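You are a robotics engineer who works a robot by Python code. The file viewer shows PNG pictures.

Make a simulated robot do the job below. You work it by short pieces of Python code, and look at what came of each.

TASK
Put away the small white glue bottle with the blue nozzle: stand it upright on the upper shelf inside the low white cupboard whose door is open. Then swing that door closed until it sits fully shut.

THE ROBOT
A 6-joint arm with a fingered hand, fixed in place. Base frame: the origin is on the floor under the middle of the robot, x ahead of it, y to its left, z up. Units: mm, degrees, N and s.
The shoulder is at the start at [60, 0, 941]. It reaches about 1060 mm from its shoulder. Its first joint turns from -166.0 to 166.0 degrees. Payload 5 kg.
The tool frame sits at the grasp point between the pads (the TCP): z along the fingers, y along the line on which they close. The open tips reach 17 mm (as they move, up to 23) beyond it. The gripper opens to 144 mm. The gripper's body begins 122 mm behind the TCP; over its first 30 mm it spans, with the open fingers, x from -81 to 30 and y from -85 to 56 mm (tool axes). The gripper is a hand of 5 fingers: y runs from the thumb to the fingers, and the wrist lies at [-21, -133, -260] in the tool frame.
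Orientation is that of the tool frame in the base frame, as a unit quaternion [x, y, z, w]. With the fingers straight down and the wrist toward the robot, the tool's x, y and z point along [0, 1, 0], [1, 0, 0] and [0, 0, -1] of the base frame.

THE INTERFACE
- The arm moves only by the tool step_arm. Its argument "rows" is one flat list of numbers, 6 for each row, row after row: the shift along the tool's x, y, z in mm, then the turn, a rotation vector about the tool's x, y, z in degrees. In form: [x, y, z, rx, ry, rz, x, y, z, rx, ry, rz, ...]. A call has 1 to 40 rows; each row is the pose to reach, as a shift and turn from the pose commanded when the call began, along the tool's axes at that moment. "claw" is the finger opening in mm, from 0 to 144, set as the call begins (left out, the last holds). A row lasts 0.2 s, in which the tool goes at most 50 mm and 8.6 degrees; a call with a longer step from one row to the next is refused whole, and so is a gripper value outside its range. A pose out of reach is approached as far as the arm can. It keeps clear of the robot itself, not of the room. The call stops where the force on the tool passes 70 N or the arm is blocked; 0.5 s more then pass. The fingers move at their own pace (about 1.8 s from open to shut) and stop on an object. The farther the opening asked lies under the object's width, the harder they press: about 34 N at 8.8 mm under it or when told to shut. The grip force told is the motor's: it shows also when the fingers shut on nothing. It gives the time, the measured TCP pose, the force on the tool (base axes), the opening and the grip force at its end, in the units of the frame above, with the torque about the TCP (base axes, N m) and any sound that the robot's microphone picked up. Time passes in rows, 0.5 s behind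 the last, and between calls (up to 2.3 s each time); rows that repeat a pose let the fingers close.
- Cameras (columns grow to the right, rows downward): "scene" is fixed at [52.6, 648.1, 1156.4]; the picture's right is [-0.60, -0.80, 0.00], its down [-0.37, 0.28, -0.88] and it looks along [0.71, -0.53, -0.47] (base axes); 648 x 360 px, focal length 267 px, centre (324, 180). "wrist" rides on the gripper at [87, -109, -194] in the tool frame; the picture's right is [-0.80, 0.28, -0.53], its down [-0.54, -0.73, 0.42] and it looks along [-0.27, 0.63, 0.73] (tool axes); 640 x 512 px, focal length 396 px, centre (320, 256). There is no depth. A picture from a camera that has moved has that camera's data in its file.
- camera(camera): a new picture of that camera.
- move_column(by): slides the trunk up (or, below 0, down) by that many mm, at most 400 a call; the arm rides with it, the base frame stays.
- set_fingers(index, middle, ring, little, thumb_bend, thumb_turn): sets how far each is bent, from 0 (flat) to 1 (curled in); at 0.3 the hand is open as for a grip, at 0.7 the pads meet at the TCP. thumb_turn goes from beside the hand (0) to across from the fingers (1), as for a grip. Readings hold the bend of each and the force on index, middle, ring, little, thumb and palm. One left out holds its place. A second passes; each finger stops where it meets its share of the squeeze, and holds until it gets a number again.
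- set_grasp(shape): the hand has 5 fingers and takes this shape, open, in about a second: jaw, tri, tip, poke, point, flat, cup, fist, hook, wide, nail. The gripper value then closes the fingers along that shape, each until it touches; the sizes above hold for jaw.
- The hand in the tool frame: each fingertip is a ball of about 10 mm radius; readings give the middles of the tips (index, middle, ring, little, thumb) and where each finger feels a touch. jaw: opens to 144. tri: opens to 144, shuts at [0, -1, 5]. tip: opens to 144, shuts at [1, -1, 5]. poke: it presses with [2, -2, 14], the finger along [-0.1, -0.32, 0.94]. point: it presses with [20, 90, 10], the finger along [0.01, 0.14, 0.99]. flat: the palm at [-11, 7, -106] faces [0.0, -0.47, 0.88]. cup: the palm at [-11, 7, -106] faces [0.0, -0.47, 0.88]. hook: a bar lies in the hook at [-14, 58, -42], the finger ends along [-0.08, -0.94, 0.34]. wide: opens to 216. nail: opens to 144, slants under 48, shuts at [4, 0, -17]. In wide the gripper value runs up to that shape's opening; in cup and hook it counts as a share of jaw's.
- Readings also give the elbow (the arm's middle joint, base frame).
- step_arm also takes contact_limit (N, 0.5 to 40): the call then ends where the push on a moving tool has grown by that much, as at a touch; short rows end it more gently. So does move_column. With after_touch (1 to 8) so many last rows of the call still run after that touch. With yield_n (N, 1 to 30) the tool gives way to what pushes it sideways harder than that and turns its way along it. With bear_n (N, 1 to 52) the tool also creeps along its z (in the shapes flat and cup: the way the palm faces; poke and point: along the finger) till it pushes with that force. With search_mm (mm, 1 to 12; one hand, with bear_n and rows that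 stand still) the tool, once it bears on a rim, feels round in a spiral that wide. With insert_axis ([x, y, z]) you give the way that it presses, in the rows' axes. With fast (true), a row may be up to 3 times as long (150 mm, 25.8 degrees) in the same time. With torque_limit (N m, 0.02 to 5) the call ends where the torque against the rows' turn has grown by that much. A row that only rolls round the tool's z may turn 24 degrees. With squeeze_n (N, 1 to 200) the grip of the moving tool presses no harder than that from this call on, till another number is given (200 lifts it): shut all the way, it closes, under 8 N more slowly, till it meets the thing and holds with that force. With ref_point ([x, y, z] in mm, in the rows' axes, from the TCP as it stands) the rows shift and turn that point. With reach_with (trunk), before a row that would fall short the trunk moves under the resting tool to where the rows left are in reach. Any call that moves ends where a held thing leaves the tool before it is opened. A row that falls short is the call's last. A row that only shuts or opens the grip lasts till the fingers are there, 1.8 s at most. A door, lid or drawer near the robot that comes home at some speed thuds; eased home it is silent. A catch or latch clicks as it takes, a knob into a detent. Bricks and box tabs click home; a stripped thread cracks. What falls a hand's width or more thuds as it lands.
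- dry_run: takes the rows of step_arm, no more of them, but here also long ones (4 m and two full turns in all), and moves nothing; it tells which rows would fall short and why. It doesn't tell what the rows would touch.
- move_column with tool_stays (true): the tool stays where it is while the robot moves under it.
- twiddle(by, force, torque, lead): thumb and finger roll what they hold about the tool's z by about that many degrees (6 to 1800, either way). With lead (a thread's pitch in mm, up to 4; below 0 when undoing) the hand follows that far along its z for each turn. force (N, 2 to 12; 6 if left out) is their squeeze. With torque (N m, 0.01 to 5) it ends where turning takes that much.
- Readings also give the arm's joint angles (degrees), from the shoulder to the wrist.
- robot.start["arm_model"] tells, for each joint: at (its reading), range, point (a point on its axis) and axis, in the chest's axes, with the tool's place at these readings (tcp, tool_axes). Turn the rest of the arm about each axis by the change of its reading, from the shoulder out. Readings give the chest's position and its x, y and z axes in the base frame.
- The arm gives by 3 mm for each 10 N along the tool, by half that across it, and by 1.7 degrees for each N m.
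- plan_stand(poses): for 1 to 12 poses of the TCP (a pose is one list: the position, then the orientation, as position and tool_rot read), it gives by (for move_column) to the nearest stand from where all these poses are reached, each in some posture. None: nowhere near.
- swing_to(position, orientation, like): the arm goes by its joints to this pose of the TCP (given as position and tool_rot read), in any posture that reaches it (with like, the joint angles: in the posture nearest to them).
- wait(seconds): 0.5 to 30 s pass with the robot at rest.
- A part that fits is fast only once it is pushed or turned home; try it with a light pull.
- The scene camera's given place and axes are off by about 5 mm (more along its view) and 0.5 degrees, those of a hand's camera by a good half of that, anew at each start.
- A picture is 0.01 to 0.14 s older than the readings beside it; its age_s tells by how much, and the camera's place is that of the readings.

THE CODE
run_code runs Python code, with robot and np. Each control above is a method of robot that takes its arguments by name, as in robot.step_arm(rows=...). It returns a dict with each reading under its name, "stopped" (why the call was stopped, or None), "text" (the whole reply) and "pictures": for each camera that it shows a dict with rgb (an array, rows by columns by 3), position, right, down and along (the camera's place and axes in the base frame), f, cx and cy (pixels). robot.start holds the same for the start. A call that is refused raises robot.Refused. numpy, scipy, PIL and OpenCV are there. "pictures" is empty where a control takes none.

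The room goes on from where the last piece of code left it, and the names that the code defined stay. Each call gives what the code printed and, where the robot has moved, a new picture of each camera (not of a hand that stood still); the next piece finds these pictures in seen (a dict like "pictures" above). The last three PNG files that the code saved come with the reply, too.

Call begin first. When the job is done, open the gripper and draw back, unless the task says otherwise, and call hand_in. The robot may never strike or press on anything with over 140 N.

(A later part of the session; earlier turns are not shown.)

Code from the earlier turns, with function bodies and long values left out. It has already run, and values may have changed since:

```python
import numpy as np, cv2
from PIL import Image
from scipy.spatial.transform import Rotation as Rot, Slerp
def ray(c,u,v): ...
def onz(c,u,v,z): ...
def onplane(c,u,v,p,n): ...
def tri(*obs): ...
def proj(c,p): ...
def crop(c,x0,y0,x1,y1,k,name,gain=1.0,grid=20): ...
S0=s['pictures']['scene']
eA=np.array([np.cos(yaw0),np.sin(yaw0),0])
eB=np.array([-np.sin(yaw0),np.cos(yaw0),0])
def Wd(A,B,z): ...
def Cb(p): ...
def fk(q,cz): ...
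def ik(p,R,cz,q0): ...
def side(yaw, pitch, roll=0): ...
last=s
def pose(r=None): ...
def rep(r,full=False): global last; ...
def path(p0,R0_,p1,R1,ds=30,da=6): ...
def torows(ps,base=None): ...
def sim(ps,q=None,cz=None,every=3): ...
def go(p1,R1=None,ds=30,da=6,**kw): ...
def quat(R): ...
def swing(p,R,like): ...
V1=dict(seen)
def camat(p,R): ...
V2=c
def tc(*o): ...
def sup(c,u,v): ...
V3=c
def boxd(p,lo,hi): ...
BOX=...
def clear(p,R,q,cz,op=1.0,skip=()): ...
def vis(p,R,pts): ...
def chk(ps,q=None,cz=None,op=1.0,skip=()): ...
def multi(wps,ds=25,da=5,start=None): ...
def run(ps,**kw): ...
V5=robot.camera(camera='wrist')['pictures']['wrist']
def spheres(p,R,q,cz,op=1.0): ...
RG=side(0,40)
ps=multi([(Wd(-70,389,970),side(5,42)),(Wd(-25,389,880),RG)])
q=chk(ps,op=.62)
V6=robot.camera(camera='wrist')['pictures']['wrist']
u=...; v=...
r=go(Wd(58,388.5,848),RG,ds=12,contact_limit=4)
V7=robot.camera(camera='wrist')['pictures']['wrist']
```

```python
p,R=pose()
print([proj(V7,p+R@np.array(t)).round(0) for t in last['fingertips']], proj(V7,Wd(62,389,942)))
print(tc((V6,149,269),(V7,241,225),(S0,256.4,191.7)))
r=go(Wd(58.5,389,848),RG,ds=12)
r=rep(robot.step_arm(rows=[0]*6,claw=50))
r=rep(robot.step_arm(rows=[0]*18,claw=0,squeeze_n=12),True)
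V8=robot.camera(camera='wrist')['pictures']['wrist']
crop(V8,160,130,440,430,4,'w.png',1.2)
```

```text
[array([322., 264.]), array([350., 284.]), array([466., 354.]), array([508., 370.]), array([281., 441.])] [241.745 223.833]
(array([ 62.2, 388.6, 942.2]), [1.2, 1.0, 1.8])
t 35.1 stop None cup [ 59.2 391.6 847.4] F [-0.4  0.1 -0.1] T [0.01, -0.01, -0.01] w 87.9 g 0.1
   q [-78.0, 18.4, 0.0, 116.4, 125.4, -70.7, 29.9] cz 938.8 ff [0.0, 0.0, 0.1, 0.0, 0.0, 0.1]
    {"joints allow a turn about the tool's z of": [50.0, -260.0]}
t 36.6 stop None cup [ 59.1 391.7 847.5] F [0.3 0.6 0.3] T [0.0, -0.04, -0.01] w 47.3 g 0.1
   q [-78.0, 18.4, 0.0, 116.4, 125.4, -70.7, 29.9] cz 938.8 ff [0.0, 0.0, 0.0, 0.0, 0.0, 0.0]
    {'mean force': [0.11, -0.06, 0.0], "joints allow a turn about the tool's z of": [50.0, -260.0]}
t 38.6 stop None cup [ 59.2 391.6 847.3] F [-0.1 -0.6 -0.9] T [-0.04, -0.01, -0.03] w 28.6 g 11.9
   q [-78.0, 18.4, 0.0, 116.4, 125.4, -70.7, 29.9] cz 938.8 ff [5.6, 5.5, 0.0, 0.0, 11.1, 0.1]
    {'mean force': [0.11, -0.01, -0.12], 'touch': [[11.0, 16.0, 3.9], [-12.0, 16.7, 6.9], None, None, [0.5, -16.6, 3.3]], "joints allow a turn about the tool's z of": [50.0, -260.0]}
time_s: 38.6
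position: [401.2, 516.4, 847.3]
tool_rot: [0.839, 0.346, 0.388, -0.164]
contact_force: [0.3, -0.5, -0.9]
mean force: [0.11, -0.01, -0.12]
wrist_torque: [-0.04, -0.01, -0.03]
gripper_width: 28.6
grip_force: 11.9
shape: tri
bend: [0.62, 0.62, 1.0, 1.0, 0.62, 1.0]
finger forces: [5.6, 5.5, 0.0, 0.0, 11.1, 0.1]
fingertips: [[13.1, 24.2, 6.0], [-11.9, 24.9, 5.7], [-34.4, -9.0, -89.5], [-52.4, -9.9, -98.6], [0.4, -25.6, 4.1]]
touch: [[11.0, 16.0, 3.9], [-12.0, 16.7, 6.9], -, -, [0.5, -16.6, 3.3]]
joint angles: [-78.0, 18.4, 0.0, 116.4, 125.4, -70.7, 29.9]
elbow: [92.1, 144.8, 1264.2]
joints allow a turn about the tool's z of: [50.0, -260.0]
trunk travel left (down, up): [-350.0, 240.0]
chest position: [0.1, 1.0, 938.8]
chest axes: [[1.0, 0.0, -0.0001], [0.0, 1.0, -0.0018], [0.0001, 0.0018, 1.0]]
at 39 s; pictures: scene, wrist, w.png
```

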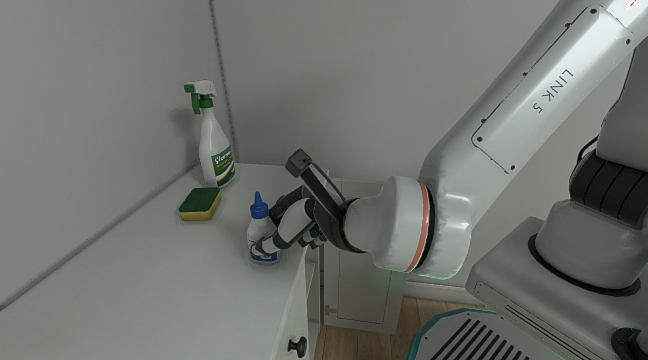

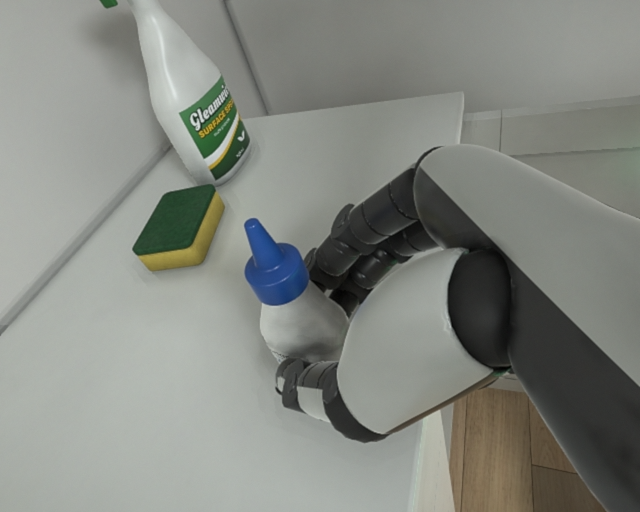

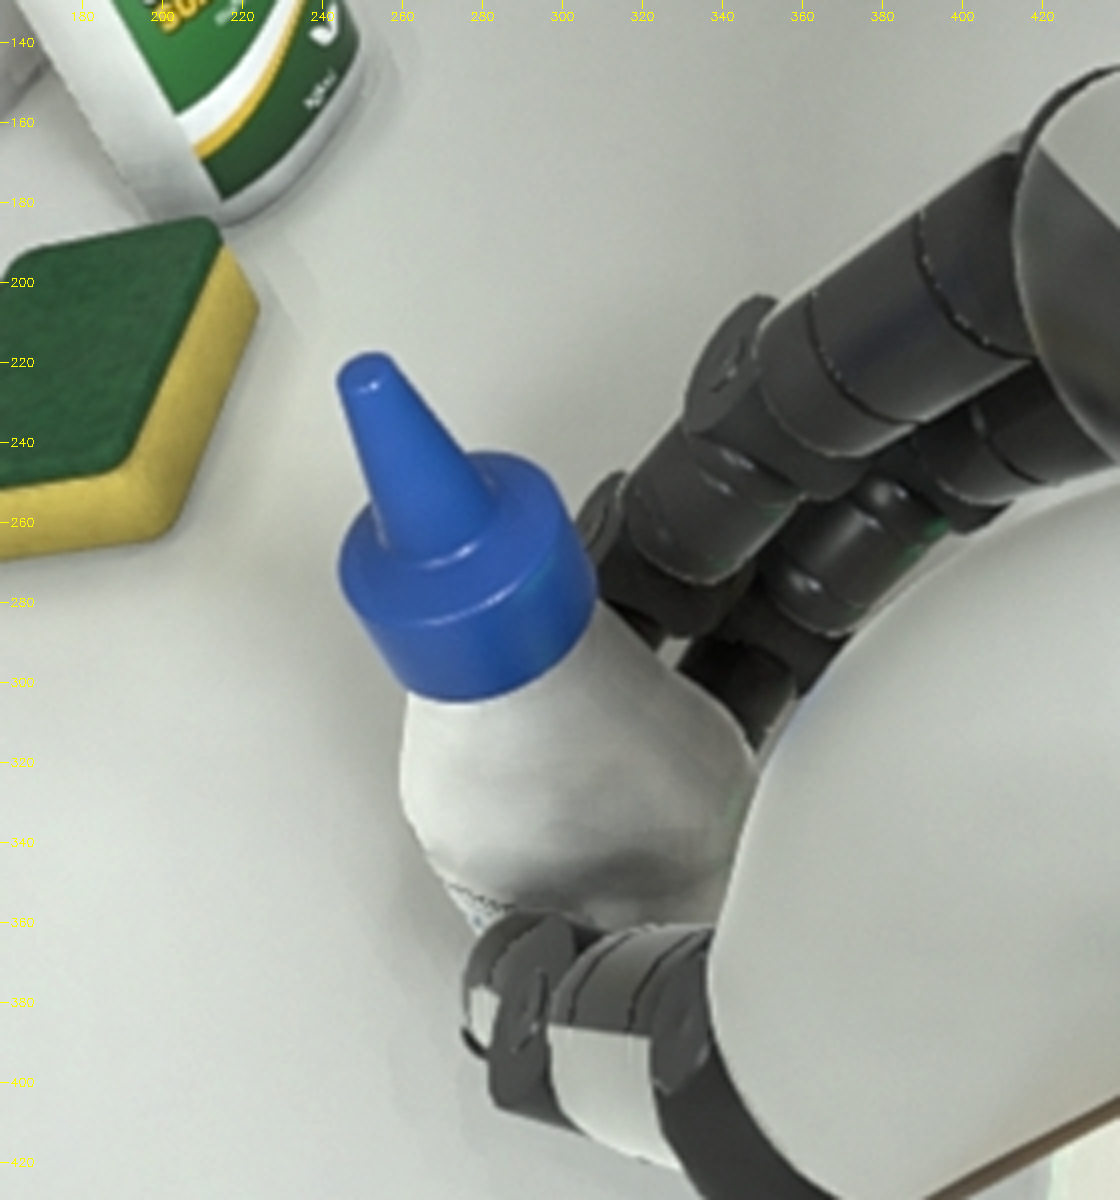

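```python
PG,RGm=pose()
r=go(PG+[0,0,45],RGm,ds=8)
r=rep(robot.wait(seconds=1))
V9=robot.camera(camera='wrist')['pictures']['wrist']
def bluetip(c):
    im=c['rgb'].astype(int);m=(im[...,2]>im[...,0]+45)&(im[...,2]>im[...,1]+25)
    m[:,:200]=0;m[:170]=0;m[330:]=0;m[:,340:]=0
    ys,xs=np.nonzero(m);k=ys<ys.min()+10
    return (xs[k].mean().round(1),ys.min()),(xs.mean().round(1),ys.mean().round(1)),m.sum()
print(bluetip(V8),bluetip(V9))
```

```text
t 40.2 stop None cup [ 58.3 390.2 892.4] F [-0.6  0.4 -1.2] T [-0.06, 0.0, -0.01] w 29.2 g 12.2
   q [-77.9, 13.8, 0.0, 115.0, 129.2, -72.8, 24.1] cz 938.8 ff [5.6, 5.2, 0.1, 0.0, 11.1, 0.1]
    {'touch': [[10.5, 16.3, 4.1], [-13.2, 17.2, 5.1], None, None, [0.0, -16.4, 3.7]], "joints allow a turn about the tool's z of": [40.0, -260.0]}
t 41.2 stop None cup [ 58.3 390.4 892. ] F [-1.1  0.3 -1.2] T [-0.03, -0.03, 0.02] w 29.2 g 11.8
   q [-77.9, 13.9, 0.0, 115.0, 129.2, -72.8, 24.2] cz 938.8 ff [5.6, 5.3, 0.0, 0.1, 11.1, 0.1]
    {'mean force': [-0.15, -0.13, -1.43], 'touch': [[10.9, 16.1, 3.9], [-13.7, 16.4, 5.2], None, None, [-0.1, -16.9, 2.9]]}
((np.float64(252.9), np.int64(219)), (np.float64(273.4), np.float64(267.2)), np.int64(3465)) ((np.float64(253.4), np.int64(218)), (np.float64(273.7), np.float64(266.6)), np.int64(3402))
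at 41 s; pictures: scene, wrist
```

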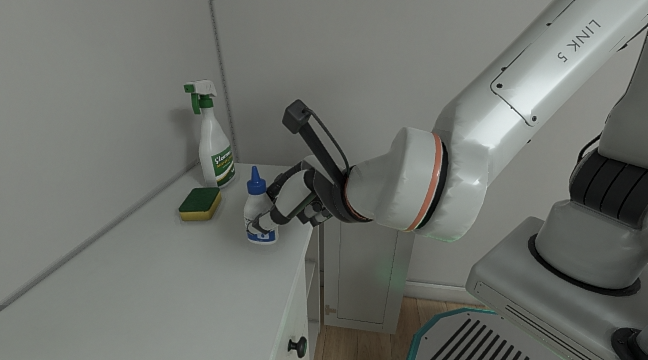

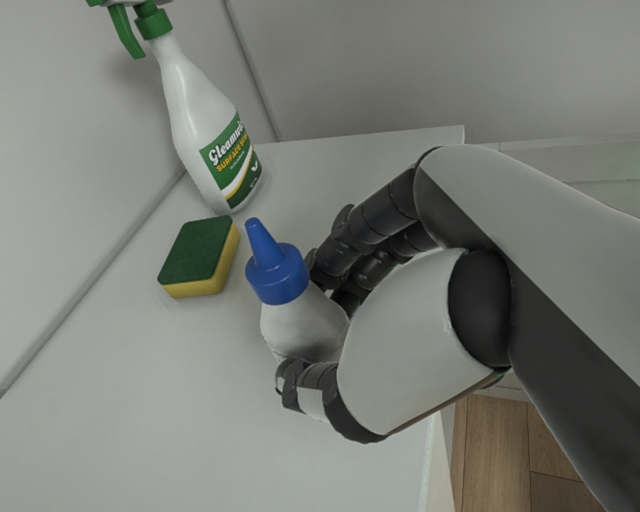

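```python
def RY(y): return Rot.from_euler('z',y,degrees=True).as_matrix()@RGm
BOX.pop('bottle',None);BOX['top']=([0,0,779],[410,620,804]);BOX['left']=([0,295,0],[410,620,804]);BOX['shelf']=([40,10,0],[410,340,443]);BOX['side']=([18,10,0],[410,33,804])
ps=multi([(Wd(-70,330,935),RY(0)),(Wd(-80,195,945),RY(0))],ds=20)
q=chk(ps,op=.25)
for dz in (100,200,300,340): print(clear(ps[-1][0]-[0,0,dz],ps[-1][1],q,939-dz,.25))
ps2=multi([(Wd(-10,185,545),RY(6)),(Wd(45,178,512),RY(14)),(Wd(125,168,505),RY(24))],start=(ps[-1][0]-[0,0,340],ps[-1][1]),ds=20)
q2=chk(ps2,q,599,op=.25)
qq=q
for p,R in ps2:
    qq,e=ik(p,R,599,qq);print(Cb(p).round(0),qq.round(0),round(e,1),clear(p,R,qq,599,.25),'cam',Cb(p+R@np.array((92,-120,-208))).round(0))
r=run(ps)
```

```text
n 15 end q [-58. -24.   0. 146. 121. -57.   5.] maxerr 0.0 maxdq 4.0 maxelbow 146 min|q6| 57 clear (68, 'tip', 'top', 0)
(71, 'tip', 'top')
(62, 'tip', 'top')
(90, 'hand', 'door')
(90, 'hand', 'door')
n 14 end q [-36.  14.   0. 124.  38. -21.  43.] maxerr 0.0 maxdq 7.1 maxelbow 145 min|q6| 21 clear (22, 'cam', 'left', 12)
[-66. 193. 593.] [-56. -21.   0. 145. 116. -53.   6.] 0.0 (86, 'tip', 'left') cam [-169.  309.  798.]
[-52. 191. 581.] [-55. -18.   0. 145. 111. -50.   8.] 0.0 (79, 'tip', 'left') cam [-157.  305.  786.]
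[-38. 189. 569.] [-53. -15.   0. 144. 106. -47.  11.] 0.0 (75, 'tip', 'left') cam [-146.  300.  774.]
[-24. 187. 557.] [-51. -11.   0. 143. 101. -44.  14.] 0.0 (69, 'hand', 'left') cam [-134.  296.  762.]
[-10. 185. 545.] [-50.  -8.   0. 142.  95. -42.  17.] 0.0 (61, 'hand', 'left') cam [-122.  292.  750.]
[  4. 183. 537.] [-48.  -5.   0. 141.  89. -39.  20.] 0.0 (57, 'hand', 'left') cam [-112.  286.  742.]
[ 18. 182. 528.] [-46.  -3.   0. 140.  82. -36.  23.] 0.0 (54, 'hand', 'left') cam [-102.  280.  734.]
[ 31. 180. 520.] [-44.   0.   0. 138.  75. -34.  26.] 0.0 (52, 'tip', 'shelf') cam [-91. 274. 726.]
[ 45. 178. 512.] [-43.   3.   0. 137.  68. -32.  30.] 0.0 (44, 'tip', 'shelf') cam [-81. 268. 717.]
[ 61. 176. 511.] [-41.   5.   0. 134.  63. -30.  32.] 0.0 (38, 'cam', 'left') cam [-68. 262. 716.]
[ 77. 174. 509.] [-40.   7.   0. 132.  57. -28.  34.] 0.0 (30, 'cam', 'left') cam [-55. 255. 715.]
[ 93. 172. 508.] [-39.   9.   0. 129.  51. -25.  37.] 0.0 (24, 'cam', 'left') cam [-42. 249. 713.]
[109. 170. 506.] [-37.  11.   0. 127.  45. -23.  40.] 0.0 (22, 'cam', 'left') cam [-28. 242. 712.]
[125. 168. 505.] [-36.  14.   0. 124.  38. -21.  43.] 0.0 (24, 'cam', 'left') cam [-15. 235. 710.]
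t 44.8 stop None cup [-80.6 196.9 944.8] F [-0.1 -0.  -1.2] T [-0.03, -0.02, 0.0] w 29.2 g 11.7
   q [-58.9, -24.7, 0.0, 145.8, 121.6, -57.7, 4.7] cz 939.1 ff [5.5, 5.3, 0.0, 0.1, 11.0, 0.1]
    {'touch': [[12.1, 15.9, 3.5], [-12.8, 17.8, 5.2], None, None, [0.4, -16.4, 4.0]], "joints allow a turn about the tool's z of": [40.0, 0.0]}
at 45 s; pictures: scene, wrist
```

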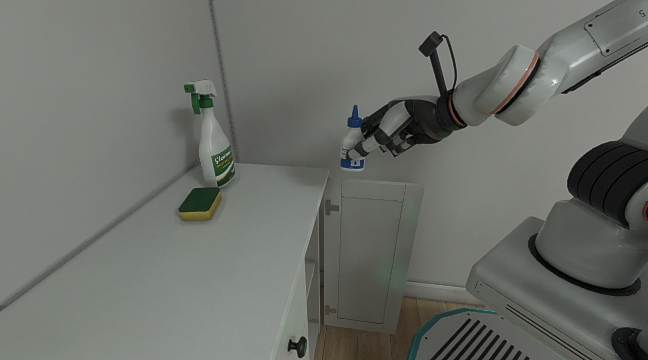

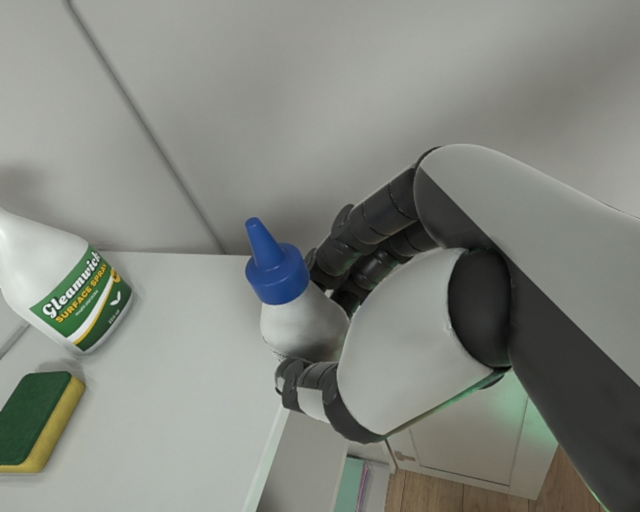

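```python
r=rep(robot.move_column(by=-330,contact_limit=8))
V10=robot.camera(camera='wrist')['pictures']['wrist'];print(bluetip(V10))
```

```text
t 65.8 stop None cup [-80.8 195.9 616.8] F [ 0.7  0.1 -1.5] T [0.0, -0.01, -0.01] w 28.9 g 12.0
   q [-58.9, -24.4, 0.0, 146.0, 121.1, -57.6, 5.4] cz 611.4 ff [6.5, 4.7, 0.0, 0.1, 11.0, 0.0]
    {'touch': [[11.0, 16.5, 4.6], [-11.8, 16.0, 6.7], None, None, [-0.5, -17.3, 3.7]]}
((np.float64(256.7), np.int64(220)), (np.float64(275.8), np.float64(268.2)), np.int64(3411))
at 66 s; pictures: scene, wrist
```

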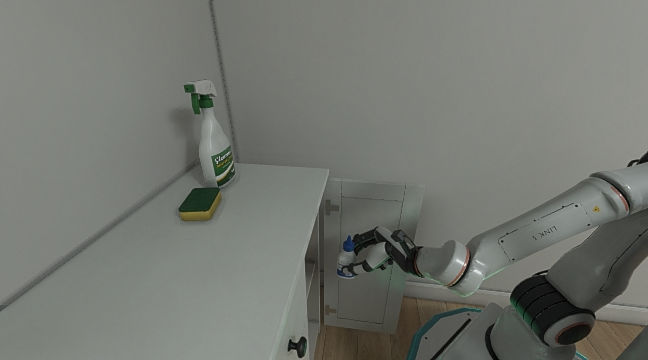

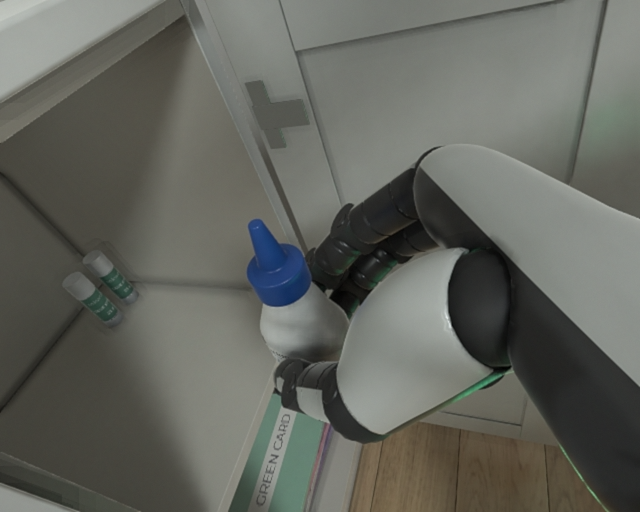

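```python
crop(V10,0,0,320,200,4,'w.png',1.5)
print('cam',Cb(V10['position']))
print('top lower edge',[Cb(onplane(V10,u,v,Wd(0,0,0),eA)).round(0) for u,v in[(0,103),(165,0)]])
print('rail',[Cb(onplane(V10,u,v,Wd(25,0,0),eA)).round(0) for u,v in[(0,143),(183,15)]])
print('shelf front',[Cb(onz(V10,u,v,443)).round(0) for u,v in[(218,510),(270,375)]], 'back', Cb(onz(V10,0,412,443)),'side',Cb(onz(V10,240,288,443)))
print('sticks',tc((V5,179,248),(V10,113,322)),tc((V5,198,233),(V10,132,298)))
```

```text
cam [-173.318  304.197  808.5  ]
top lower edge [array([  0., 202., 778.]), array([  0.,  83., 779.])]
rail [array([ 25., 200., 762.]), array([ 25.,  40., 762.])]
shelf front [array([ 38., 275., 443.]), array([ 40., 146., 443.])] back [384.678 251.895 443.   ] side [134.773  31.572 443.   ]
sticks (array([364.4,  85.1, 402.3]), [0.2, 0.2]) (array([356.3,  40.4, 406.4]), [0.1, 0.1])
at 66 s; pictures: w.png
```

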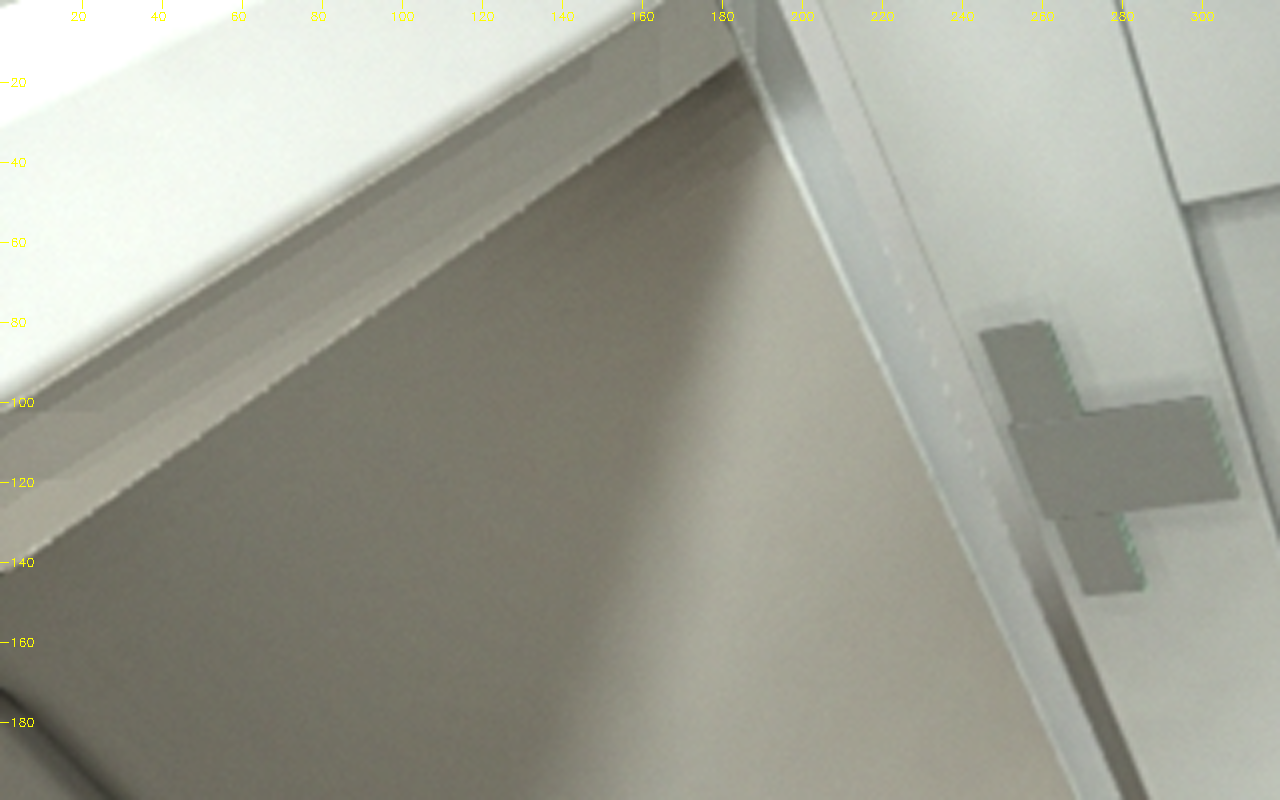

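```python
BOX['rail']=([25,10,762],[410,620,804])
ps=multi([(Wd(-10,183,548),RY(6)),(Wd(45,174,515),RY(14))],ds=15)
q=chk(ps,op=.25)
r=run(ps,contact_limit=5)
V11=robot.camera(camera='wrist')['pictures']['wrist'];print(bluetip(V11))
```

```text
n 12 end q [-42.   4.   0. 137.  65. -33.  34.] maxerr 0.0 maxdq 5.7 maxelbow 146 min|q6| 33 clear (47, 'tip', 'shelf', 11)
t 73.0 stop None cup [ 44.5 173.2 513.6] F [-0.3  0.7 -2.3] T [0.0, 0.0, 0.03] w 29.2 g 11.7
   q [-42.3, 4.0, 0.0, 137.1, 65.5, -33.1, 33.8] cz 611.4 ff [6.1, 5.5, 0.1, 0.1, 11.4, 0.0]
    {'touch': [[11.2, 16.2, 3.8], [-11.7, 16.1, 5.2], None, None, [-0.2, -17.0, 4.0]], "joints allow a turn about the tool's z of": [50.0, -270.0]}
((np.float64(255.2), np.int64(219)), (np.float64(274.4), np.float64(268.1)), np.int64(3150))
at 73 s; pictures: scene, wrist
```

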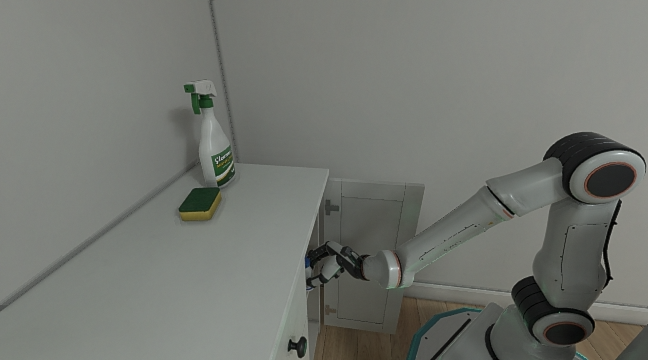

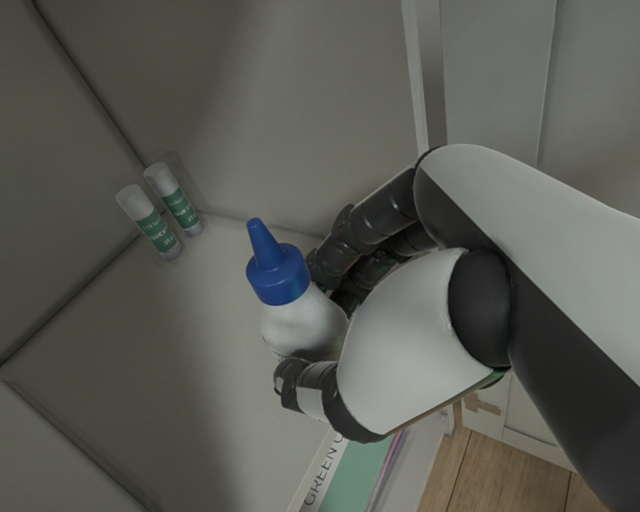

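```python
print('sticks',tc((V5,179,248),(V11,173,254)),tc((V5,198,233),(V11,194,229)))
print('shelf front',[Cb(onz(V11,u,v,443)).round(0) for u,v in[(287,510),(325,438)]], 'back-left', Cb(onz(V11,0,375,443)),'left',Cb(onz(V11,150,510,443)))
ps=multi([(Wd(130,162,505),RY(24))],ds=12)
q=chk(ps,op=.25)
r=run(ps,contact_limit=5)
r=rep(robot.wait(seconds=0.6))
V12=robot.camera(camera='wrist')['pictures']['wrist'];print(bluetip(V12))
p,R=pose();print('tilt',np.degrees(Rot.from_matrix(R@RGm.T).as_rotvec()))
```

```text
sticks (array([357.1,  88. , 408.5]), [0.1, 0.1]) (array([323.8,  58.6, 435. ]), [1.6, 1.6])
shelf front [array([ 40., 252., 443.]), array([ 40., 205., 443.])] back-left [371.444 297.316 443.   ] left [124.701 296.597 443.   ]
n 8 end q [-35.  16.   0. 123.  35. -22.  47.] maxerr 0.0 maxdq 4.4 maxelbow 135 min|q6| 22 clear (24, 'cam', 'rail', 7)
t 76.9 stop None cup [130.3 163.6 506.1] F [ 0.3  0.3 -0.9] T [0.0, 0.0, 0.01] w 27.4 g 12.3
   q [-35.4, 15.7, 0.0, 123.4, 33.3, -22.8, 48.9] cz 611.3 ff [5.9, 5.3, 0.0, 0.0, 11.1, 0.0]
    {'touch': [[10.5, 15.8, 4.9], [-11.9, 16.3, 5.8], None, None, [1.0, -17.4, 4.2]], "joints allow a turn about the tool's z of": [0.0, -280.0]}
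t 77.5 stop None cup [131.5 164.  504.6] F [ 0.4 -0.3 -1.6] T [0.0, 0.03, 0.02] w 27.4 g 12.0
   q [-35.5, 15.8, 0.0, 123.2, 33.5, -22.8, 48.7] cz 611.3 ff [6.0, 5.3, 0.1, 0.0, 11.2, 0.1]
    {'mean force': [-0.17, -0.04, -1.17], 'touch': [[12.0, 15.8, 3.6], [-11.2, 16.6, 6.1], None, None, [0.5, -17.0, 4.4]]}
((np.float64(254.2), np.int64(221)), (np.float64(274.0), np.float64(270.0)), np.int64(3393))
tilt [ 0.372 -0.116 24.184]
at 78 s; pictures: scene, wrist
```

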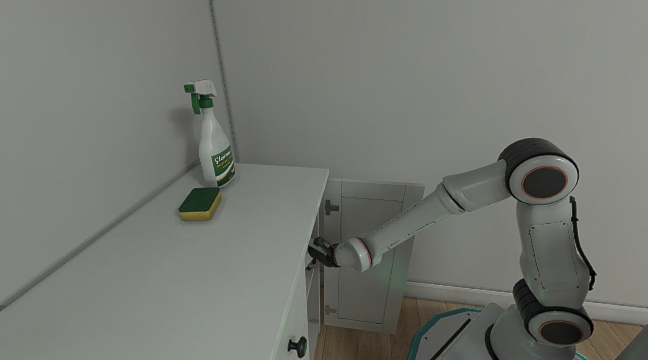

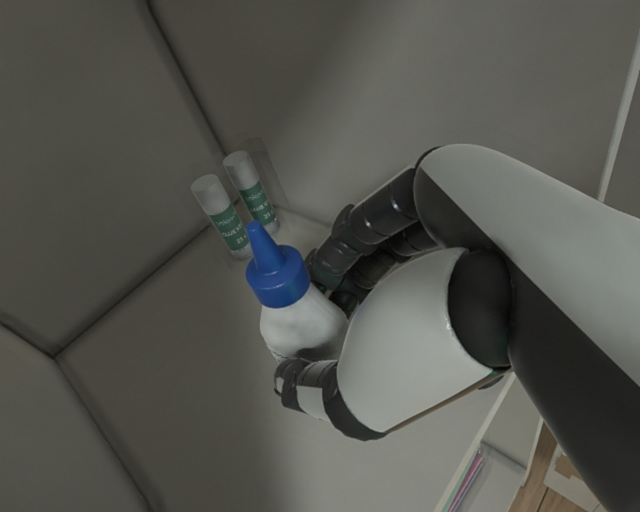

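```python
p,R=pose()
ps=[(p-[0,0,d],R) for d in list(np.arange(3,10,3))+list(np.arange(10,24.1,1.0))]
r=run(ps,contact_limit=2.5)
r=rep(robot.wait(seconds=0.6))
V13=robot.camera(camera='wrist')['pictures']['wrist'];print(bluetip(V13))
```

```text
t 81.5 stop None cup [131.  163.8 482.4] F [-0.1 -0.  -1.3] T [0.0, 0.02, -0.05] w 26.0 g 12.1
   q [-35.5, 18.7, 0.0, 123.5, 30.8, -26.1, 53.4] cz 611.4 ff [5.4, 5.6, 0.0, 0.0, 10.9, 0.0]
    {'touch': [[11.1, 15.8, 4.9], [-11.7, 16.3, 5.7], None, None, [0.0, -16.7, 3.8]], "joints allow a turn about the tool's z of": [10.0, -280.0]}
t 82.1 stop None cup [130.9 163.6 482.3] F [ 0.  -0.1 -0.3] T [0.0, 0.03, 0.0] w 26.0 g 12.0
   q [-35.5, 18.7, 0.0, 123.5, 30.8, -26.1, 53.4] cz 611.4 ff [5.4, 5.5, 0.1, 0.0, 11.0, 0.0]
    {'mean force': [0.1, -0.1, -0.3], 'touch': [[12.0, 15.6, 4.9], [-12.1, 15.3, 5.9], None, None, [0.0, -17.2, 3.7]]}
((np.float64(249.9), np.int64(220)), (np.float64(271.1), np.float64(268.8)), np.int64(3348))
at 82 s; pictures: scene, wrist
```

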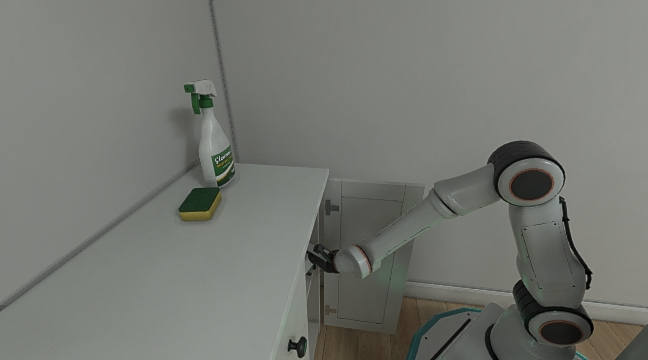

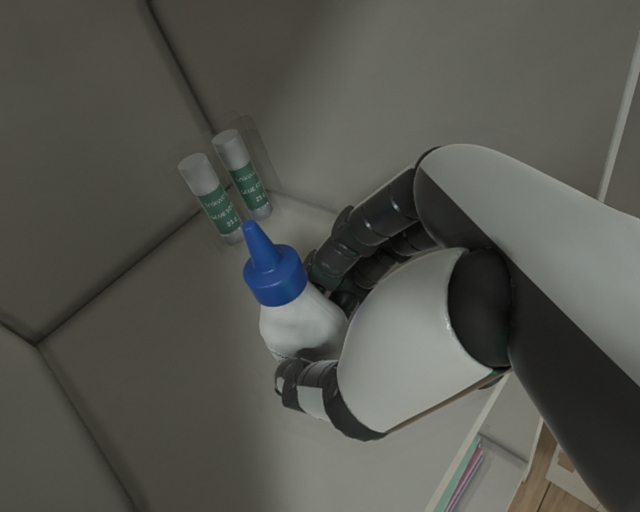

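```python
p,R=pose()
r=run([(p-[0,0,d],R) for d in (0.5,1.0,1.5)],contact_limit=2.5)
r=rep(robot.wait(seconds=0.8))
V13=robot.camera(camera='wrist')['pictures']['wrist'];print(bluetip(V13))
```

```text
t 83.5 stop stopped in row 3: the force on the tool changed by as much as was asked; the commanded pose now lies on the row's line, as far along as the tool got cup [132.4 163.  481.1] F [-0.4 -0.1  1.1] T [0.01, -0.04, -0.02] w 26.0 g 12.0
   q [-35.5, 18.7, 0.0, 123.6, 30.7, -26.2, 53.6] cz 611.3 ff [5.5, 5.7, 0.0, 0.1, 11.0, 0.0]
    {'touch': [[11.3, 15.0, 4.7], [-12.2, 16.2, 6.1], None, None, [0.1, -17.5, 3.9]], "joints allow a turn about the tool's z of": [10.0, -280.0], 'stopped in row 3': "the force on the tool changed by as much as was asked; the commanded pose now lies on the row's line, as far along as the tool got"}
t 84.2 stop None cup [132.4 163.  481.1] F [-0.1 -0.4  0.2] T [-0.02, -0.03, -0.03] w 26.0 g 11.7
   q [-35.5, 18.7, 0.0, 123.6, 30.7, -26.2, 53.6] cz 611.4 ff [5.6, 5.7, 0.0, 0.1, 11.2, 0.0]
    {'mean force': [0.23, 0.31, 1.05], 'touch': [[11.0, 15.8, 5.0], [-11.8, 15.3, 5.3], None, None, [-0.5, -17.0, 4.8]]}
((np.float64(249.6), np.int64(220)), (np.float64(270.6), np.float64(268.6)), np.int64(3290))
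at 84 s; pictures: scene, wrist
```

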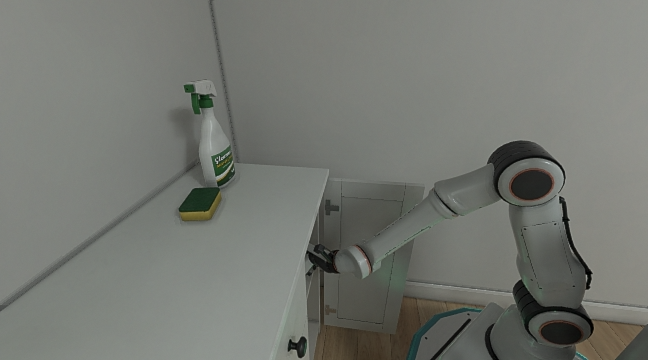

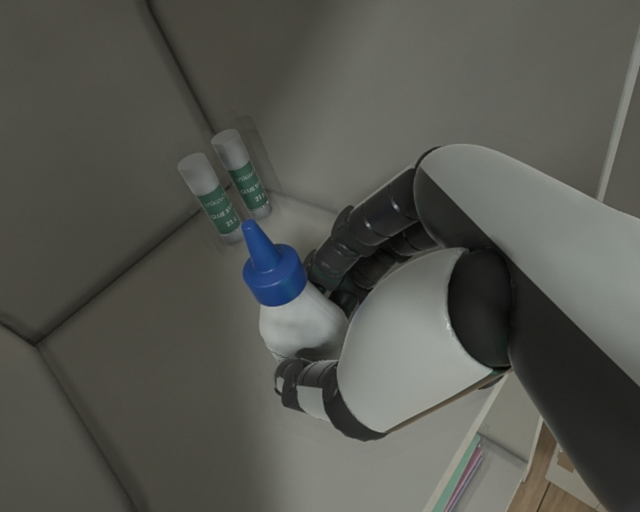

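```python
r=rep(robot.step_arm(rows=[0]*12,claw=45))
r=rep(robot.step_arm(rows=[0]*12,claw=85))
V14=robot.camera(camera='wrist')['pictures']['wrist'];print(bluetip(V14))
```

```text
t 86.5 stop None cup [132.4 163.1 480.9] F [-0.2 -0.1  0.4] T [-0.02, -0.03, 0.02] w 43.8 g 0.1
   q [-35.5, 18.7, 0.0, 123.6, 30.7, -26.2, 53.6] cz 611.4 ff [0.0, 0.0, 0.0, 0.1, 0.0, 0.1]
    {'mean force': [0.0, 0.12, 0.28], "joints allow a turn about the tool's z of": [10.0, -280.0]}
t 87.7 stop None cup [132.4 163.  480.9] F [-0.1 -0.1 -0.1] T [-0.02, -0.02, 0.02] w 85.7 g 0.0
   q [-35.5, 18.7, 0.0, 123.6, 30.7, -26.2, 53.6] cz 611.4 ff [0.1, 0.0, 0.1, 0.0, 0.0, 0.1]
    {'mean force': [-0.17, 0.08, -0.17], "joints allow a turn about the tool's z of": [10.0, -280.0]}
((np.float64(249.1), np.int64(220)), (np.float64(270.5), np.float64(268.8)), np.int64(3388))
at 88 s; pictures: scene, wrist
```

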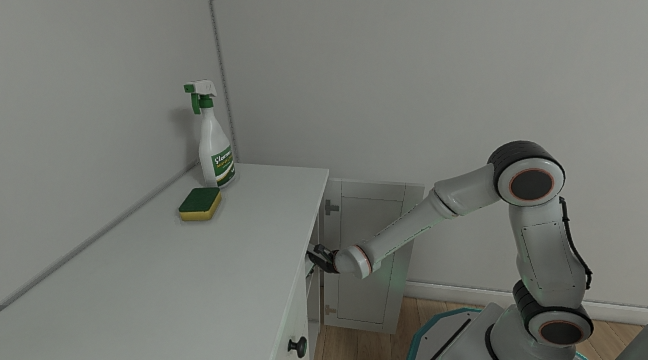

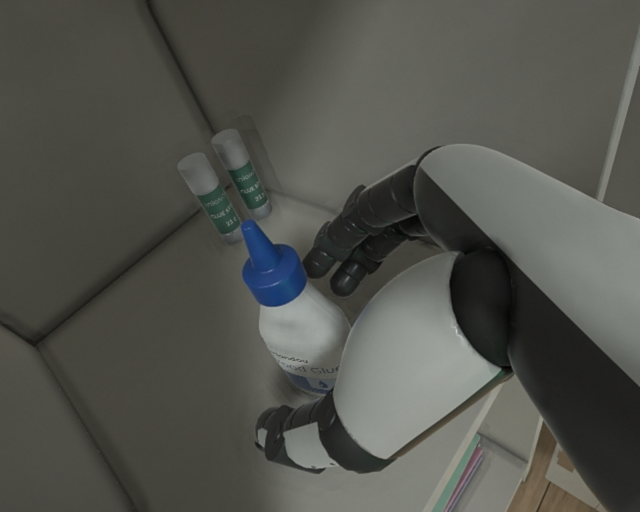

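```python
ps=multi([(Wd(70,151,503),RY(19)),(Wd(20,170,528),RY(10))],ds=12)
q=chk(ps,op=.6)
BP=Wd(135.5,164.5,0)
for p,R in ps: print(Cb(p).round(0),[round(float(np.linalg.norm((p+R@np.array(t)-BP)[:2]))) for t in last['fingertips']])
r=run(ps,contact_limit=4)
V15=robot.camera(camera='wrist')['pictures']['wrist']
```

```text
n 11 end q [-44.  -1.   0. 140.  76. -36.  28.] maxerr 0.0 maxdq 7.1 maxelbow 140 min|q6| 26 clear (14, 'hand', 'shelf', 0)
[122. 161. 485.] [50, 54, 98, 115, 57]
[112. 159. 488.] [49, 56, 109, 125, 61]
[101. 157. 492.] [51, 61, 119, 136, 67]
[ 91. 155. 496.] [55, 67, 130, 147, 74]
[ 80. 153. 499.] [61, 74, 140, 157, 81]
[ 70. 151. 503.] [69, 83, 151, 168, 88]
[ 60. 155. 508.] [73, 88, 160, 177, 98]
[ 50. 159. 513.] [79, 94, 169, 186, 107]
[ 40. 162. 518.] [86, 102, 179, 196, 116]
[ 30. 166. 523.] [94, 110, 189, 206, 126]
[ 20. 170. 528.] [103, 119, 199, 216, 135]
t 93.2 stop None cup [ 17.3 172.8 527.9] F [-0.   0.1  0.3] T [0.04, -0.01, 0.0] w 85.9 g 0.0
   q [-44.6, -1.2, 0.0, 140.3, 76.8, -36.0, 27.3] cz 611.3 ff [0.0, 0.0, 0.1, 0.0, 0.0, 0.1]
    {"joints allow a turn about the tool's z of": [50.0, -30.0]}
at 93 s; pictures: scene, wrist
```

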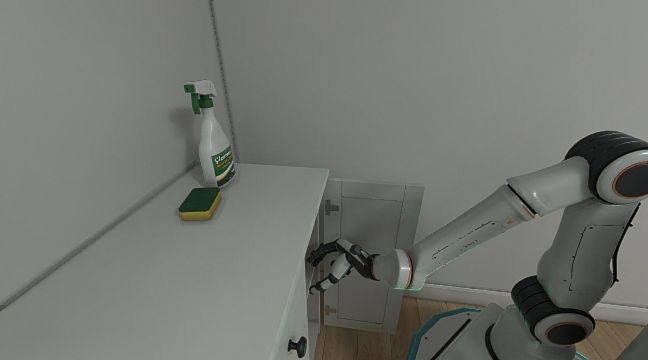

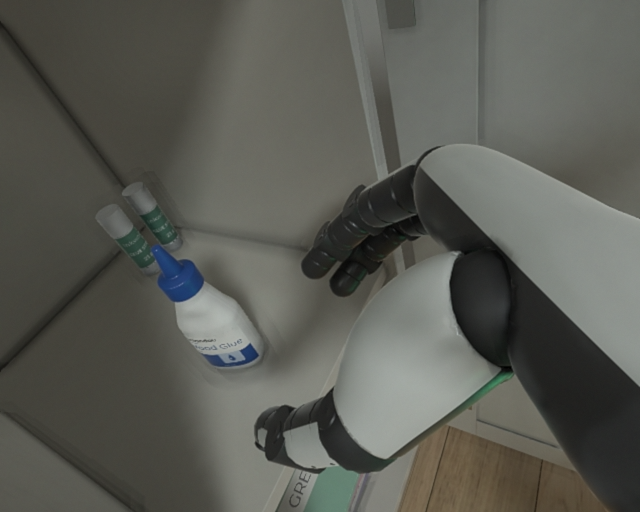

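```python
print('tip',tc((V14,249,223),(V15,156,247.5)))
ps=multi([(Wd(-15,185,552),RY(5)),(Wd(-85,200,630),RY(0))],ds=18)
q=chk(ps,op=.6)
for dz in (100,200,300): print(clear(ps[-1][0]+[0,0,dz],ps[-1][1],q,611+dz,.6))
r=run(ps)
V16=robot.camera(camera='wrist')['pictures']['wrist']
Image.fromarray(V16['rgb']).save('v16.png')
r=rep(robot.move_column(by=290))
r=rep(robot.set_grasp(shape='point'));print(r['fingertips'],r['bend'])
```

```text
tip (array([141.3, 159.6, 569.4]), [0.1, 0.1])
n 9 end q [-60. -26.   0. 145. 124. -59.   3.] maxerr 0.0 maxdq 6.4 maxelbow 145 min|q6| 38 clear (48, 'tip', 'left', 2)
(73, 'tip', 'top')
(68, 'tip', 'top')
(131, 'tip', 'top')
t 96.0 stop None cup [-85.  196.8 631.1] F [ 0.5 -0.4 -0.5] T [-0.02, 0.01, 0.0] w 85.9 g 0.1
   q [-59.1, -26.7, 0.0, 145.2, 124.1, -58.4, 2.0] cz 611.4 ff [0.0, 0.0, 0.1, 0.1, 0.0, 0.1]
    {"joints allow a turn about the tool's z of": [40.0, 0.0]}
t 99.8 stop None cup [-84.1 198.8 919.7] F [-0.4  0.4 -0.1] T [-0.01, 0.04, -0.01] w 85.9 g 0.0
   q [-59.2, -26.8, 0.0, 145.0, 124.5, -58.6, 1.7] cz 899.9 ff [0.0, 0.0, 0.0, 0.1, 0.0, 0.0]
t 101.4 stop None cup [-84.4 198.7 921.3] F [0.6 0.2 0.8] T [0.0, -0.01, -0.07] w 0.1 g 0.1
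   q [-59.1, -27.0, 0.0, 145.0, 124.8, -58.5, 1.4] cz 900.0 ff [0.1, 0.0, 0.0, 0.1, 0.0, 0.1]
[[18.8, 90.2, 0.5], [-13.6, -11.6, -73.8], [-36.0, -16.0, -82.4], [-53.8, -16.3, -86.3], [26.0, 47.4, -37.4]] [0.28, 0.97, 0.97, 0.96, 1.0, 0.59]
at 101 s; pictures: scene, wrist, v16.png
```

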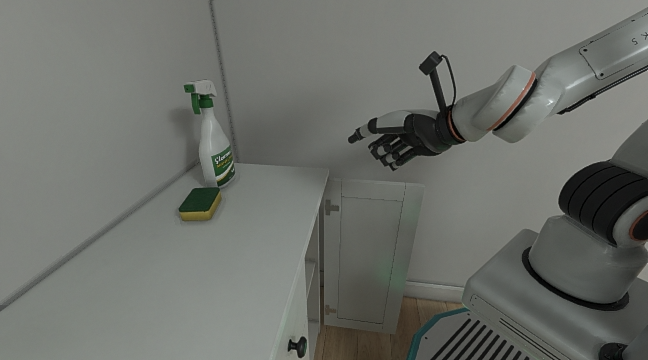

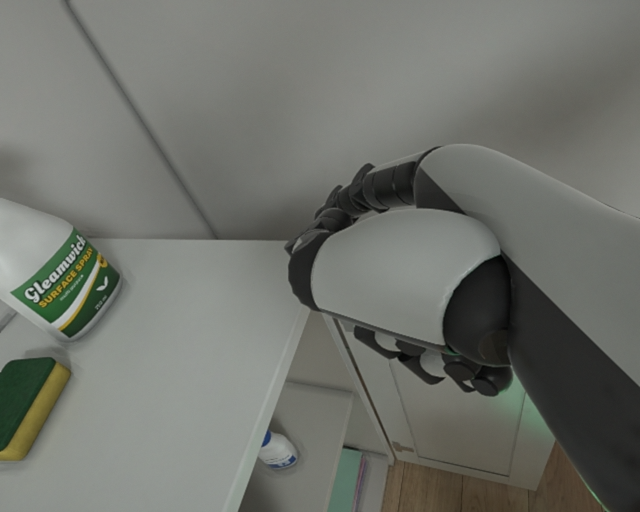

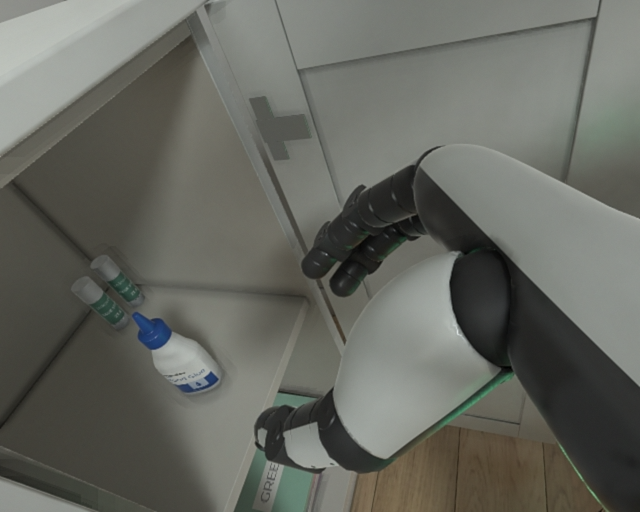

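```python
TIP=np.array([19,90,0.5]);HG=np.array([11.,14.])
def hand(yaw,pitch,lean):
    a=np.radians(yaw);h=eA*np.cos(a)+eB*np.sin(a)
    return Rot.from_rotvec(h*np.radians(lean)).as_matrix()@side(yaw,pitch)
def doorpt(th,r,off,z):
    t=np.radians(th);d=np.array([-np.sin(t),np.cos(t)]);n=np.array([-np.cos(t),-np.sin(t)])
    a=HG+d*r+n*off
    return Wd(a[0],a[1],z)
def tippose(pt,R): return pt-R@TIP,R
def pspheres(p,R,q,cz):
    _,_,pts=fk(q,cz);f=lambda v:p+R@np.array(v,float)
    L=[('idx',f((19,84,-35)),11),('thumb',f((26,47,-37)),11),('thumb',f((25,15,-45)),14),('thumb',f((15,-30,-80)),22)]
    for v in [(-12,48,-58),(-36,45,-60),(-60,35,-68),(-12,15,-48),(-36,12,-52),(-58,8,-60)]: L.append(('curl',f(v),13))
    for v in [(14,40,-95),(-62,35,-95)]: L.append(('knuck',f(v),20))
    for v in [(0,-15,-140),(-45,-15,-130),(-21,-55,-155),(-21,-80,-190)]: L.append(('palm',f(v),42))
    L.append(('cam',f((92,-120,-208)),38));L.append(('wrist',pts[5],75))
    for t in (.25,.5,.75,1): L.append(('fore',pts[5]+(pts[3]-pts[5])*t,75))
    return L
def dclear(p,R,q,cz,th):
    t=np.radians(th);d=np.array([-np.sin(t),np.cos(t)]);n=np.array([-np.cos(t),-np.sin(t)]);out={}
    for nm,c,rad in pspheres(p,R,q,cz):
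        cc=Cb(c);l=np.array([(cc[:2]-HG)@d,(cc[:2]-HG)@n,cc[2]])
        for k,v in (('door',boxd(l,[0,-13,90],[294,5,779])),('top',boxd(cc,[0,0,779],[410,620,804])),('body',boxd(cc,[5,0,0],[410,620,804]))):
            key=nm+'-'+k;out[key]=min(out.get(key,1e9),v-rad)
    return [(k,round(v)) for k,v in sorted(out.items(),key=lambda x:x[1])[:3]]
def ori(th,P):
    k=th/90
    return hand(*(np.array(P[1])*(1-k)+np.array(P[0])*k))
for P in [((0,72,15),(15,50,5)),((-10,70,18),(10,50,5)),((0,65,18),(15,50,10))]:
  for cz in (800,900):
    q=np.array(last['joint angles']);print(P,cz)
    for th in (90,70,50,30,15,0):
        p,R=tippose(doorpt(th,262,15,755),ori(th,P));q,e=ik(p,R,cz,q)
        print('  ',th,q.round(0),round(e,1),Cb(fk(q,cz)[2][5]).round(0),dclear(p,R,q,cz,th))
```

```text
((0, 72, 15), (15, 50, 5)) 800
   90 [-26. -39.   0. 147. 164. -61. -68.] 52.3 [-348.  197. 1012.] [('idx-door', 5), ('thumb-door', 13), ('curl-door', 22)]
   70 [-48. -42.   0. 147. 164. -72. -45.] 47.4 [-347.  277. 1021.] [('idx-door', 8), ('thumb-door', 11), ('curl-door', 25)]
   50 [-67. -40.   0. 147. 164. -76. -27.] 18.6 [-356.  341. 1015.] [('thumb-door', 9), ('idx-door', 12), ('curl-door', 32)]
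   30 [-76. -30.   0. 146. 152. -69. -13.] 0.0 [-338.  392.  983.] [('thumb-door', 11), ('idx-door', 17), ('curl-door', 45)]
   15 [-76. -19.   0. 140. 142. -62.  -7.] 0.0 [-297.  418.  966.] [('thumb-door', 19), ('idx-door', 20), ('curl-door', 56)]
   0 [-73.  -9.   0. 135. 131. -54.  -3.] 0.0 [-249.  425.  948.] [('idx-top', 16), ('idx-body', 21), ('thumb-top', 21)]
((0, 72, 15), (15, 50, 5)) 900
   90 [-19. -24.   0. 147. 164. -48. -76.] 43.8 [-314.  154. 1050.] [('idx-door', 5), ('thumb-door', 13), ('curl-door', 22)]
   70 [-42. -27.   0. 147. 164. -60. -51.] 71.8 [-297.  252. 1061.] [('idx-door', 8), ('thumb-door', 11), ('curl-door', 25)]
   50 [-66. -22.   0. 147. 158. -65. -22.] 62.5 [-302.  359. 1041.] [('thumb-door', 9), ('idx-door', 12), ('curl-door', 32)]
   30 [-77. -13.   0. 147. 141. -58.  -1.] 28.2 [-307.  413.  997.] [('thumb-door', 11), ('idx-door', 17), ('curl-door', 45)]
   15 [-76.  -6.   0. 147. 124. -51.  12.] 0.0 [-297.  418.  966.] [('thumb-door', 19), ('idx-door', 20), ('curl-door', 56)]
   0 [-73.   3.   0. 140. 111. -48.  19.] 0.0 [-249.  425.  948.] [('idx-top', 16), ('idx-body', 21), ('thumb-top', 21)]
((-10, 70, 18), (10, 50, 5)) 800
   90 [-27. -38.   0. 147. 164. -62. -54.] 51.0 [-343.  201. 1009.] [('idx-door', 5), ('thumb-door', 14), ('curl-door', 21)]
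   70 [-50. -40.   0. 147. 164. -73. -33.] 38.7 [-342.  282. 1015.] [('idx-door', 7), ('thumb-door', 12), ('curl-door', 24)]
   50 [-69. -38.   0. 147. 164. -78. -16.] 4.4 [-352.  350. 1008.] [('thumb-door', 9), ('idx-door', 12), ('curl-door', 29)]
   30 [-78. -25.   0. 142. 154. -73.  -3.] 0.0 [-321.  411.  984.] [('thumb-door', 9), ('idx-door', 17), ('curl-door', 42)]
   15 [-78. -14.   0. 137. 145. -67.   0.] 0.0 [-281.  438.  966.] [('thumb-door', 16), ('idx-door', 20), ('curl-door', 53)]
   0 [-75.  -6.   0. 131. 134. -60.   2.] 0.0 [-235.  446.  948.] [('idx-top', 16), ('thumb-top', 18), ('idx-body', 21)]
((-10, 70, 18), (10, 50, 5)) 900
   90 [-21. -24.   0. 147. 164. -49. -62.] 33.7 [-310.  163. 1049.] [('idx-door', 5), ('thumb-door', 14), ('curl-door', 21)]
   70 [-45. -26.   0. 147. 164. -62. -38.] 58.6 [-294.  264. 1058.] [('idx-door', 7), ('thumb-door', 12), ('curl-door', 24)]
   50 [-68. -20.   0. 147. 157. -66. -10.] 46.6 [-302.  370. 1032.] [('thumb-door', 9), ('idx-door', 12), ('curl-door', 29)]
   30 [-78. -11.   0. 147. 141. -60.   9.] 10.7 [-309.  419.  989.] [('thumb-door', 9), ('idx-door', 17), ('curl-door', 42)]
   15 [-78.  -3.   0. 143. 129. -56.  16.] 0.0 [-281.  438.  966.] [('thumb-door', 16), ('idx-door', 20), ('curl-door', 53)]
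   0 [-75.   6.   0. 136. 118. -53.  20.] 0.0 [-235.  446.  948.] [('idx-top', 16), ('thumb-top', 18), ('idx-body', 21)]
((0, 65, 18), (15, 50, 10)) 800
   90 [-26. -40.   0. 147. 164. -58. -64.] 65.8 [-351.  197. 1014.] [('idx-door', 6), ('thumb-door', 13), ('curl-door', 21)]
   70 [-48. -43.   0. 147. 164. -70. -43.] 61.2 [-352.  275. 1025.] [('idx-door', 10), ('thumb-door', 12), ('curl-door', 25)]
   50 [-65. -42.   0. 147. 164. -73. -27.] 29.3 [-358.  334. 1020.] [('thumb-door', 10), ('idx-door', 15), ('curl-door', 33)]
   30 [-73. -33.   0. 147. 154. -64. -16.] 0.0 [-343.  375.  990.] [('thumb-door', 13), ('idx-door', 19), ('curl-door', 46)]
   15 [-73. -21.   0. 141. 145. -57. -12.] 0.0 [-297.  401.  978.] [('thumb-door', 21), ('idx-door', 21), ('curl-door', 57)]
   0 [-70. -11.   0. 134. 136. -50. -10.] 0.0 [-245.  408.  965.] [('idx-top', 15), ('idx-body', 20), ('thumb-top', 21)]
((0, 65, 18), (15, 50, 10)) 900
   90 [-18. -24.   0. 147. 164. -44. -74.] 65.8 [-315.  150. 1049.] [('idx-door', 6), ('thumb-door', 13), ('curl-door', 21)]
   70 [-40. -27.   0. 147. 164. -56. -51.] 86.7 [-299.  246. 1064.] [('idx-door', 10), ('thumb-door', 12), ('curl-door', 25)]
   50 [-62. -25.   0. 147. 160. -62. -26.] 72.5 [-303.  342. 1053.] [('thumb-door', 10), ('idx-door', 15), ('curl-door', 33)]
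   30 [-74. -16.   0. 147. 143. -55.  -5.] 35.3 [-304.  398. 1010.] [('thumb-door', 13), ('idx-door', 19), ('curl-door', 46)]
   15 [-73.  -9.   0. 147. 125. -46.   7.] 2.0 [-295.  402.  979.] [('thumb-door', 21), ('idx-door', 21), ('curl-door', 57)]
   0 [-70.   0.   0. 140. 114. -42.  12.] 0.0 [-245.  408.  965.] [('idx-top', 15), ('idx-body', 20), ('thumb-top', 21)]
at 101 s; pictures: none, as the robot has not moved
```

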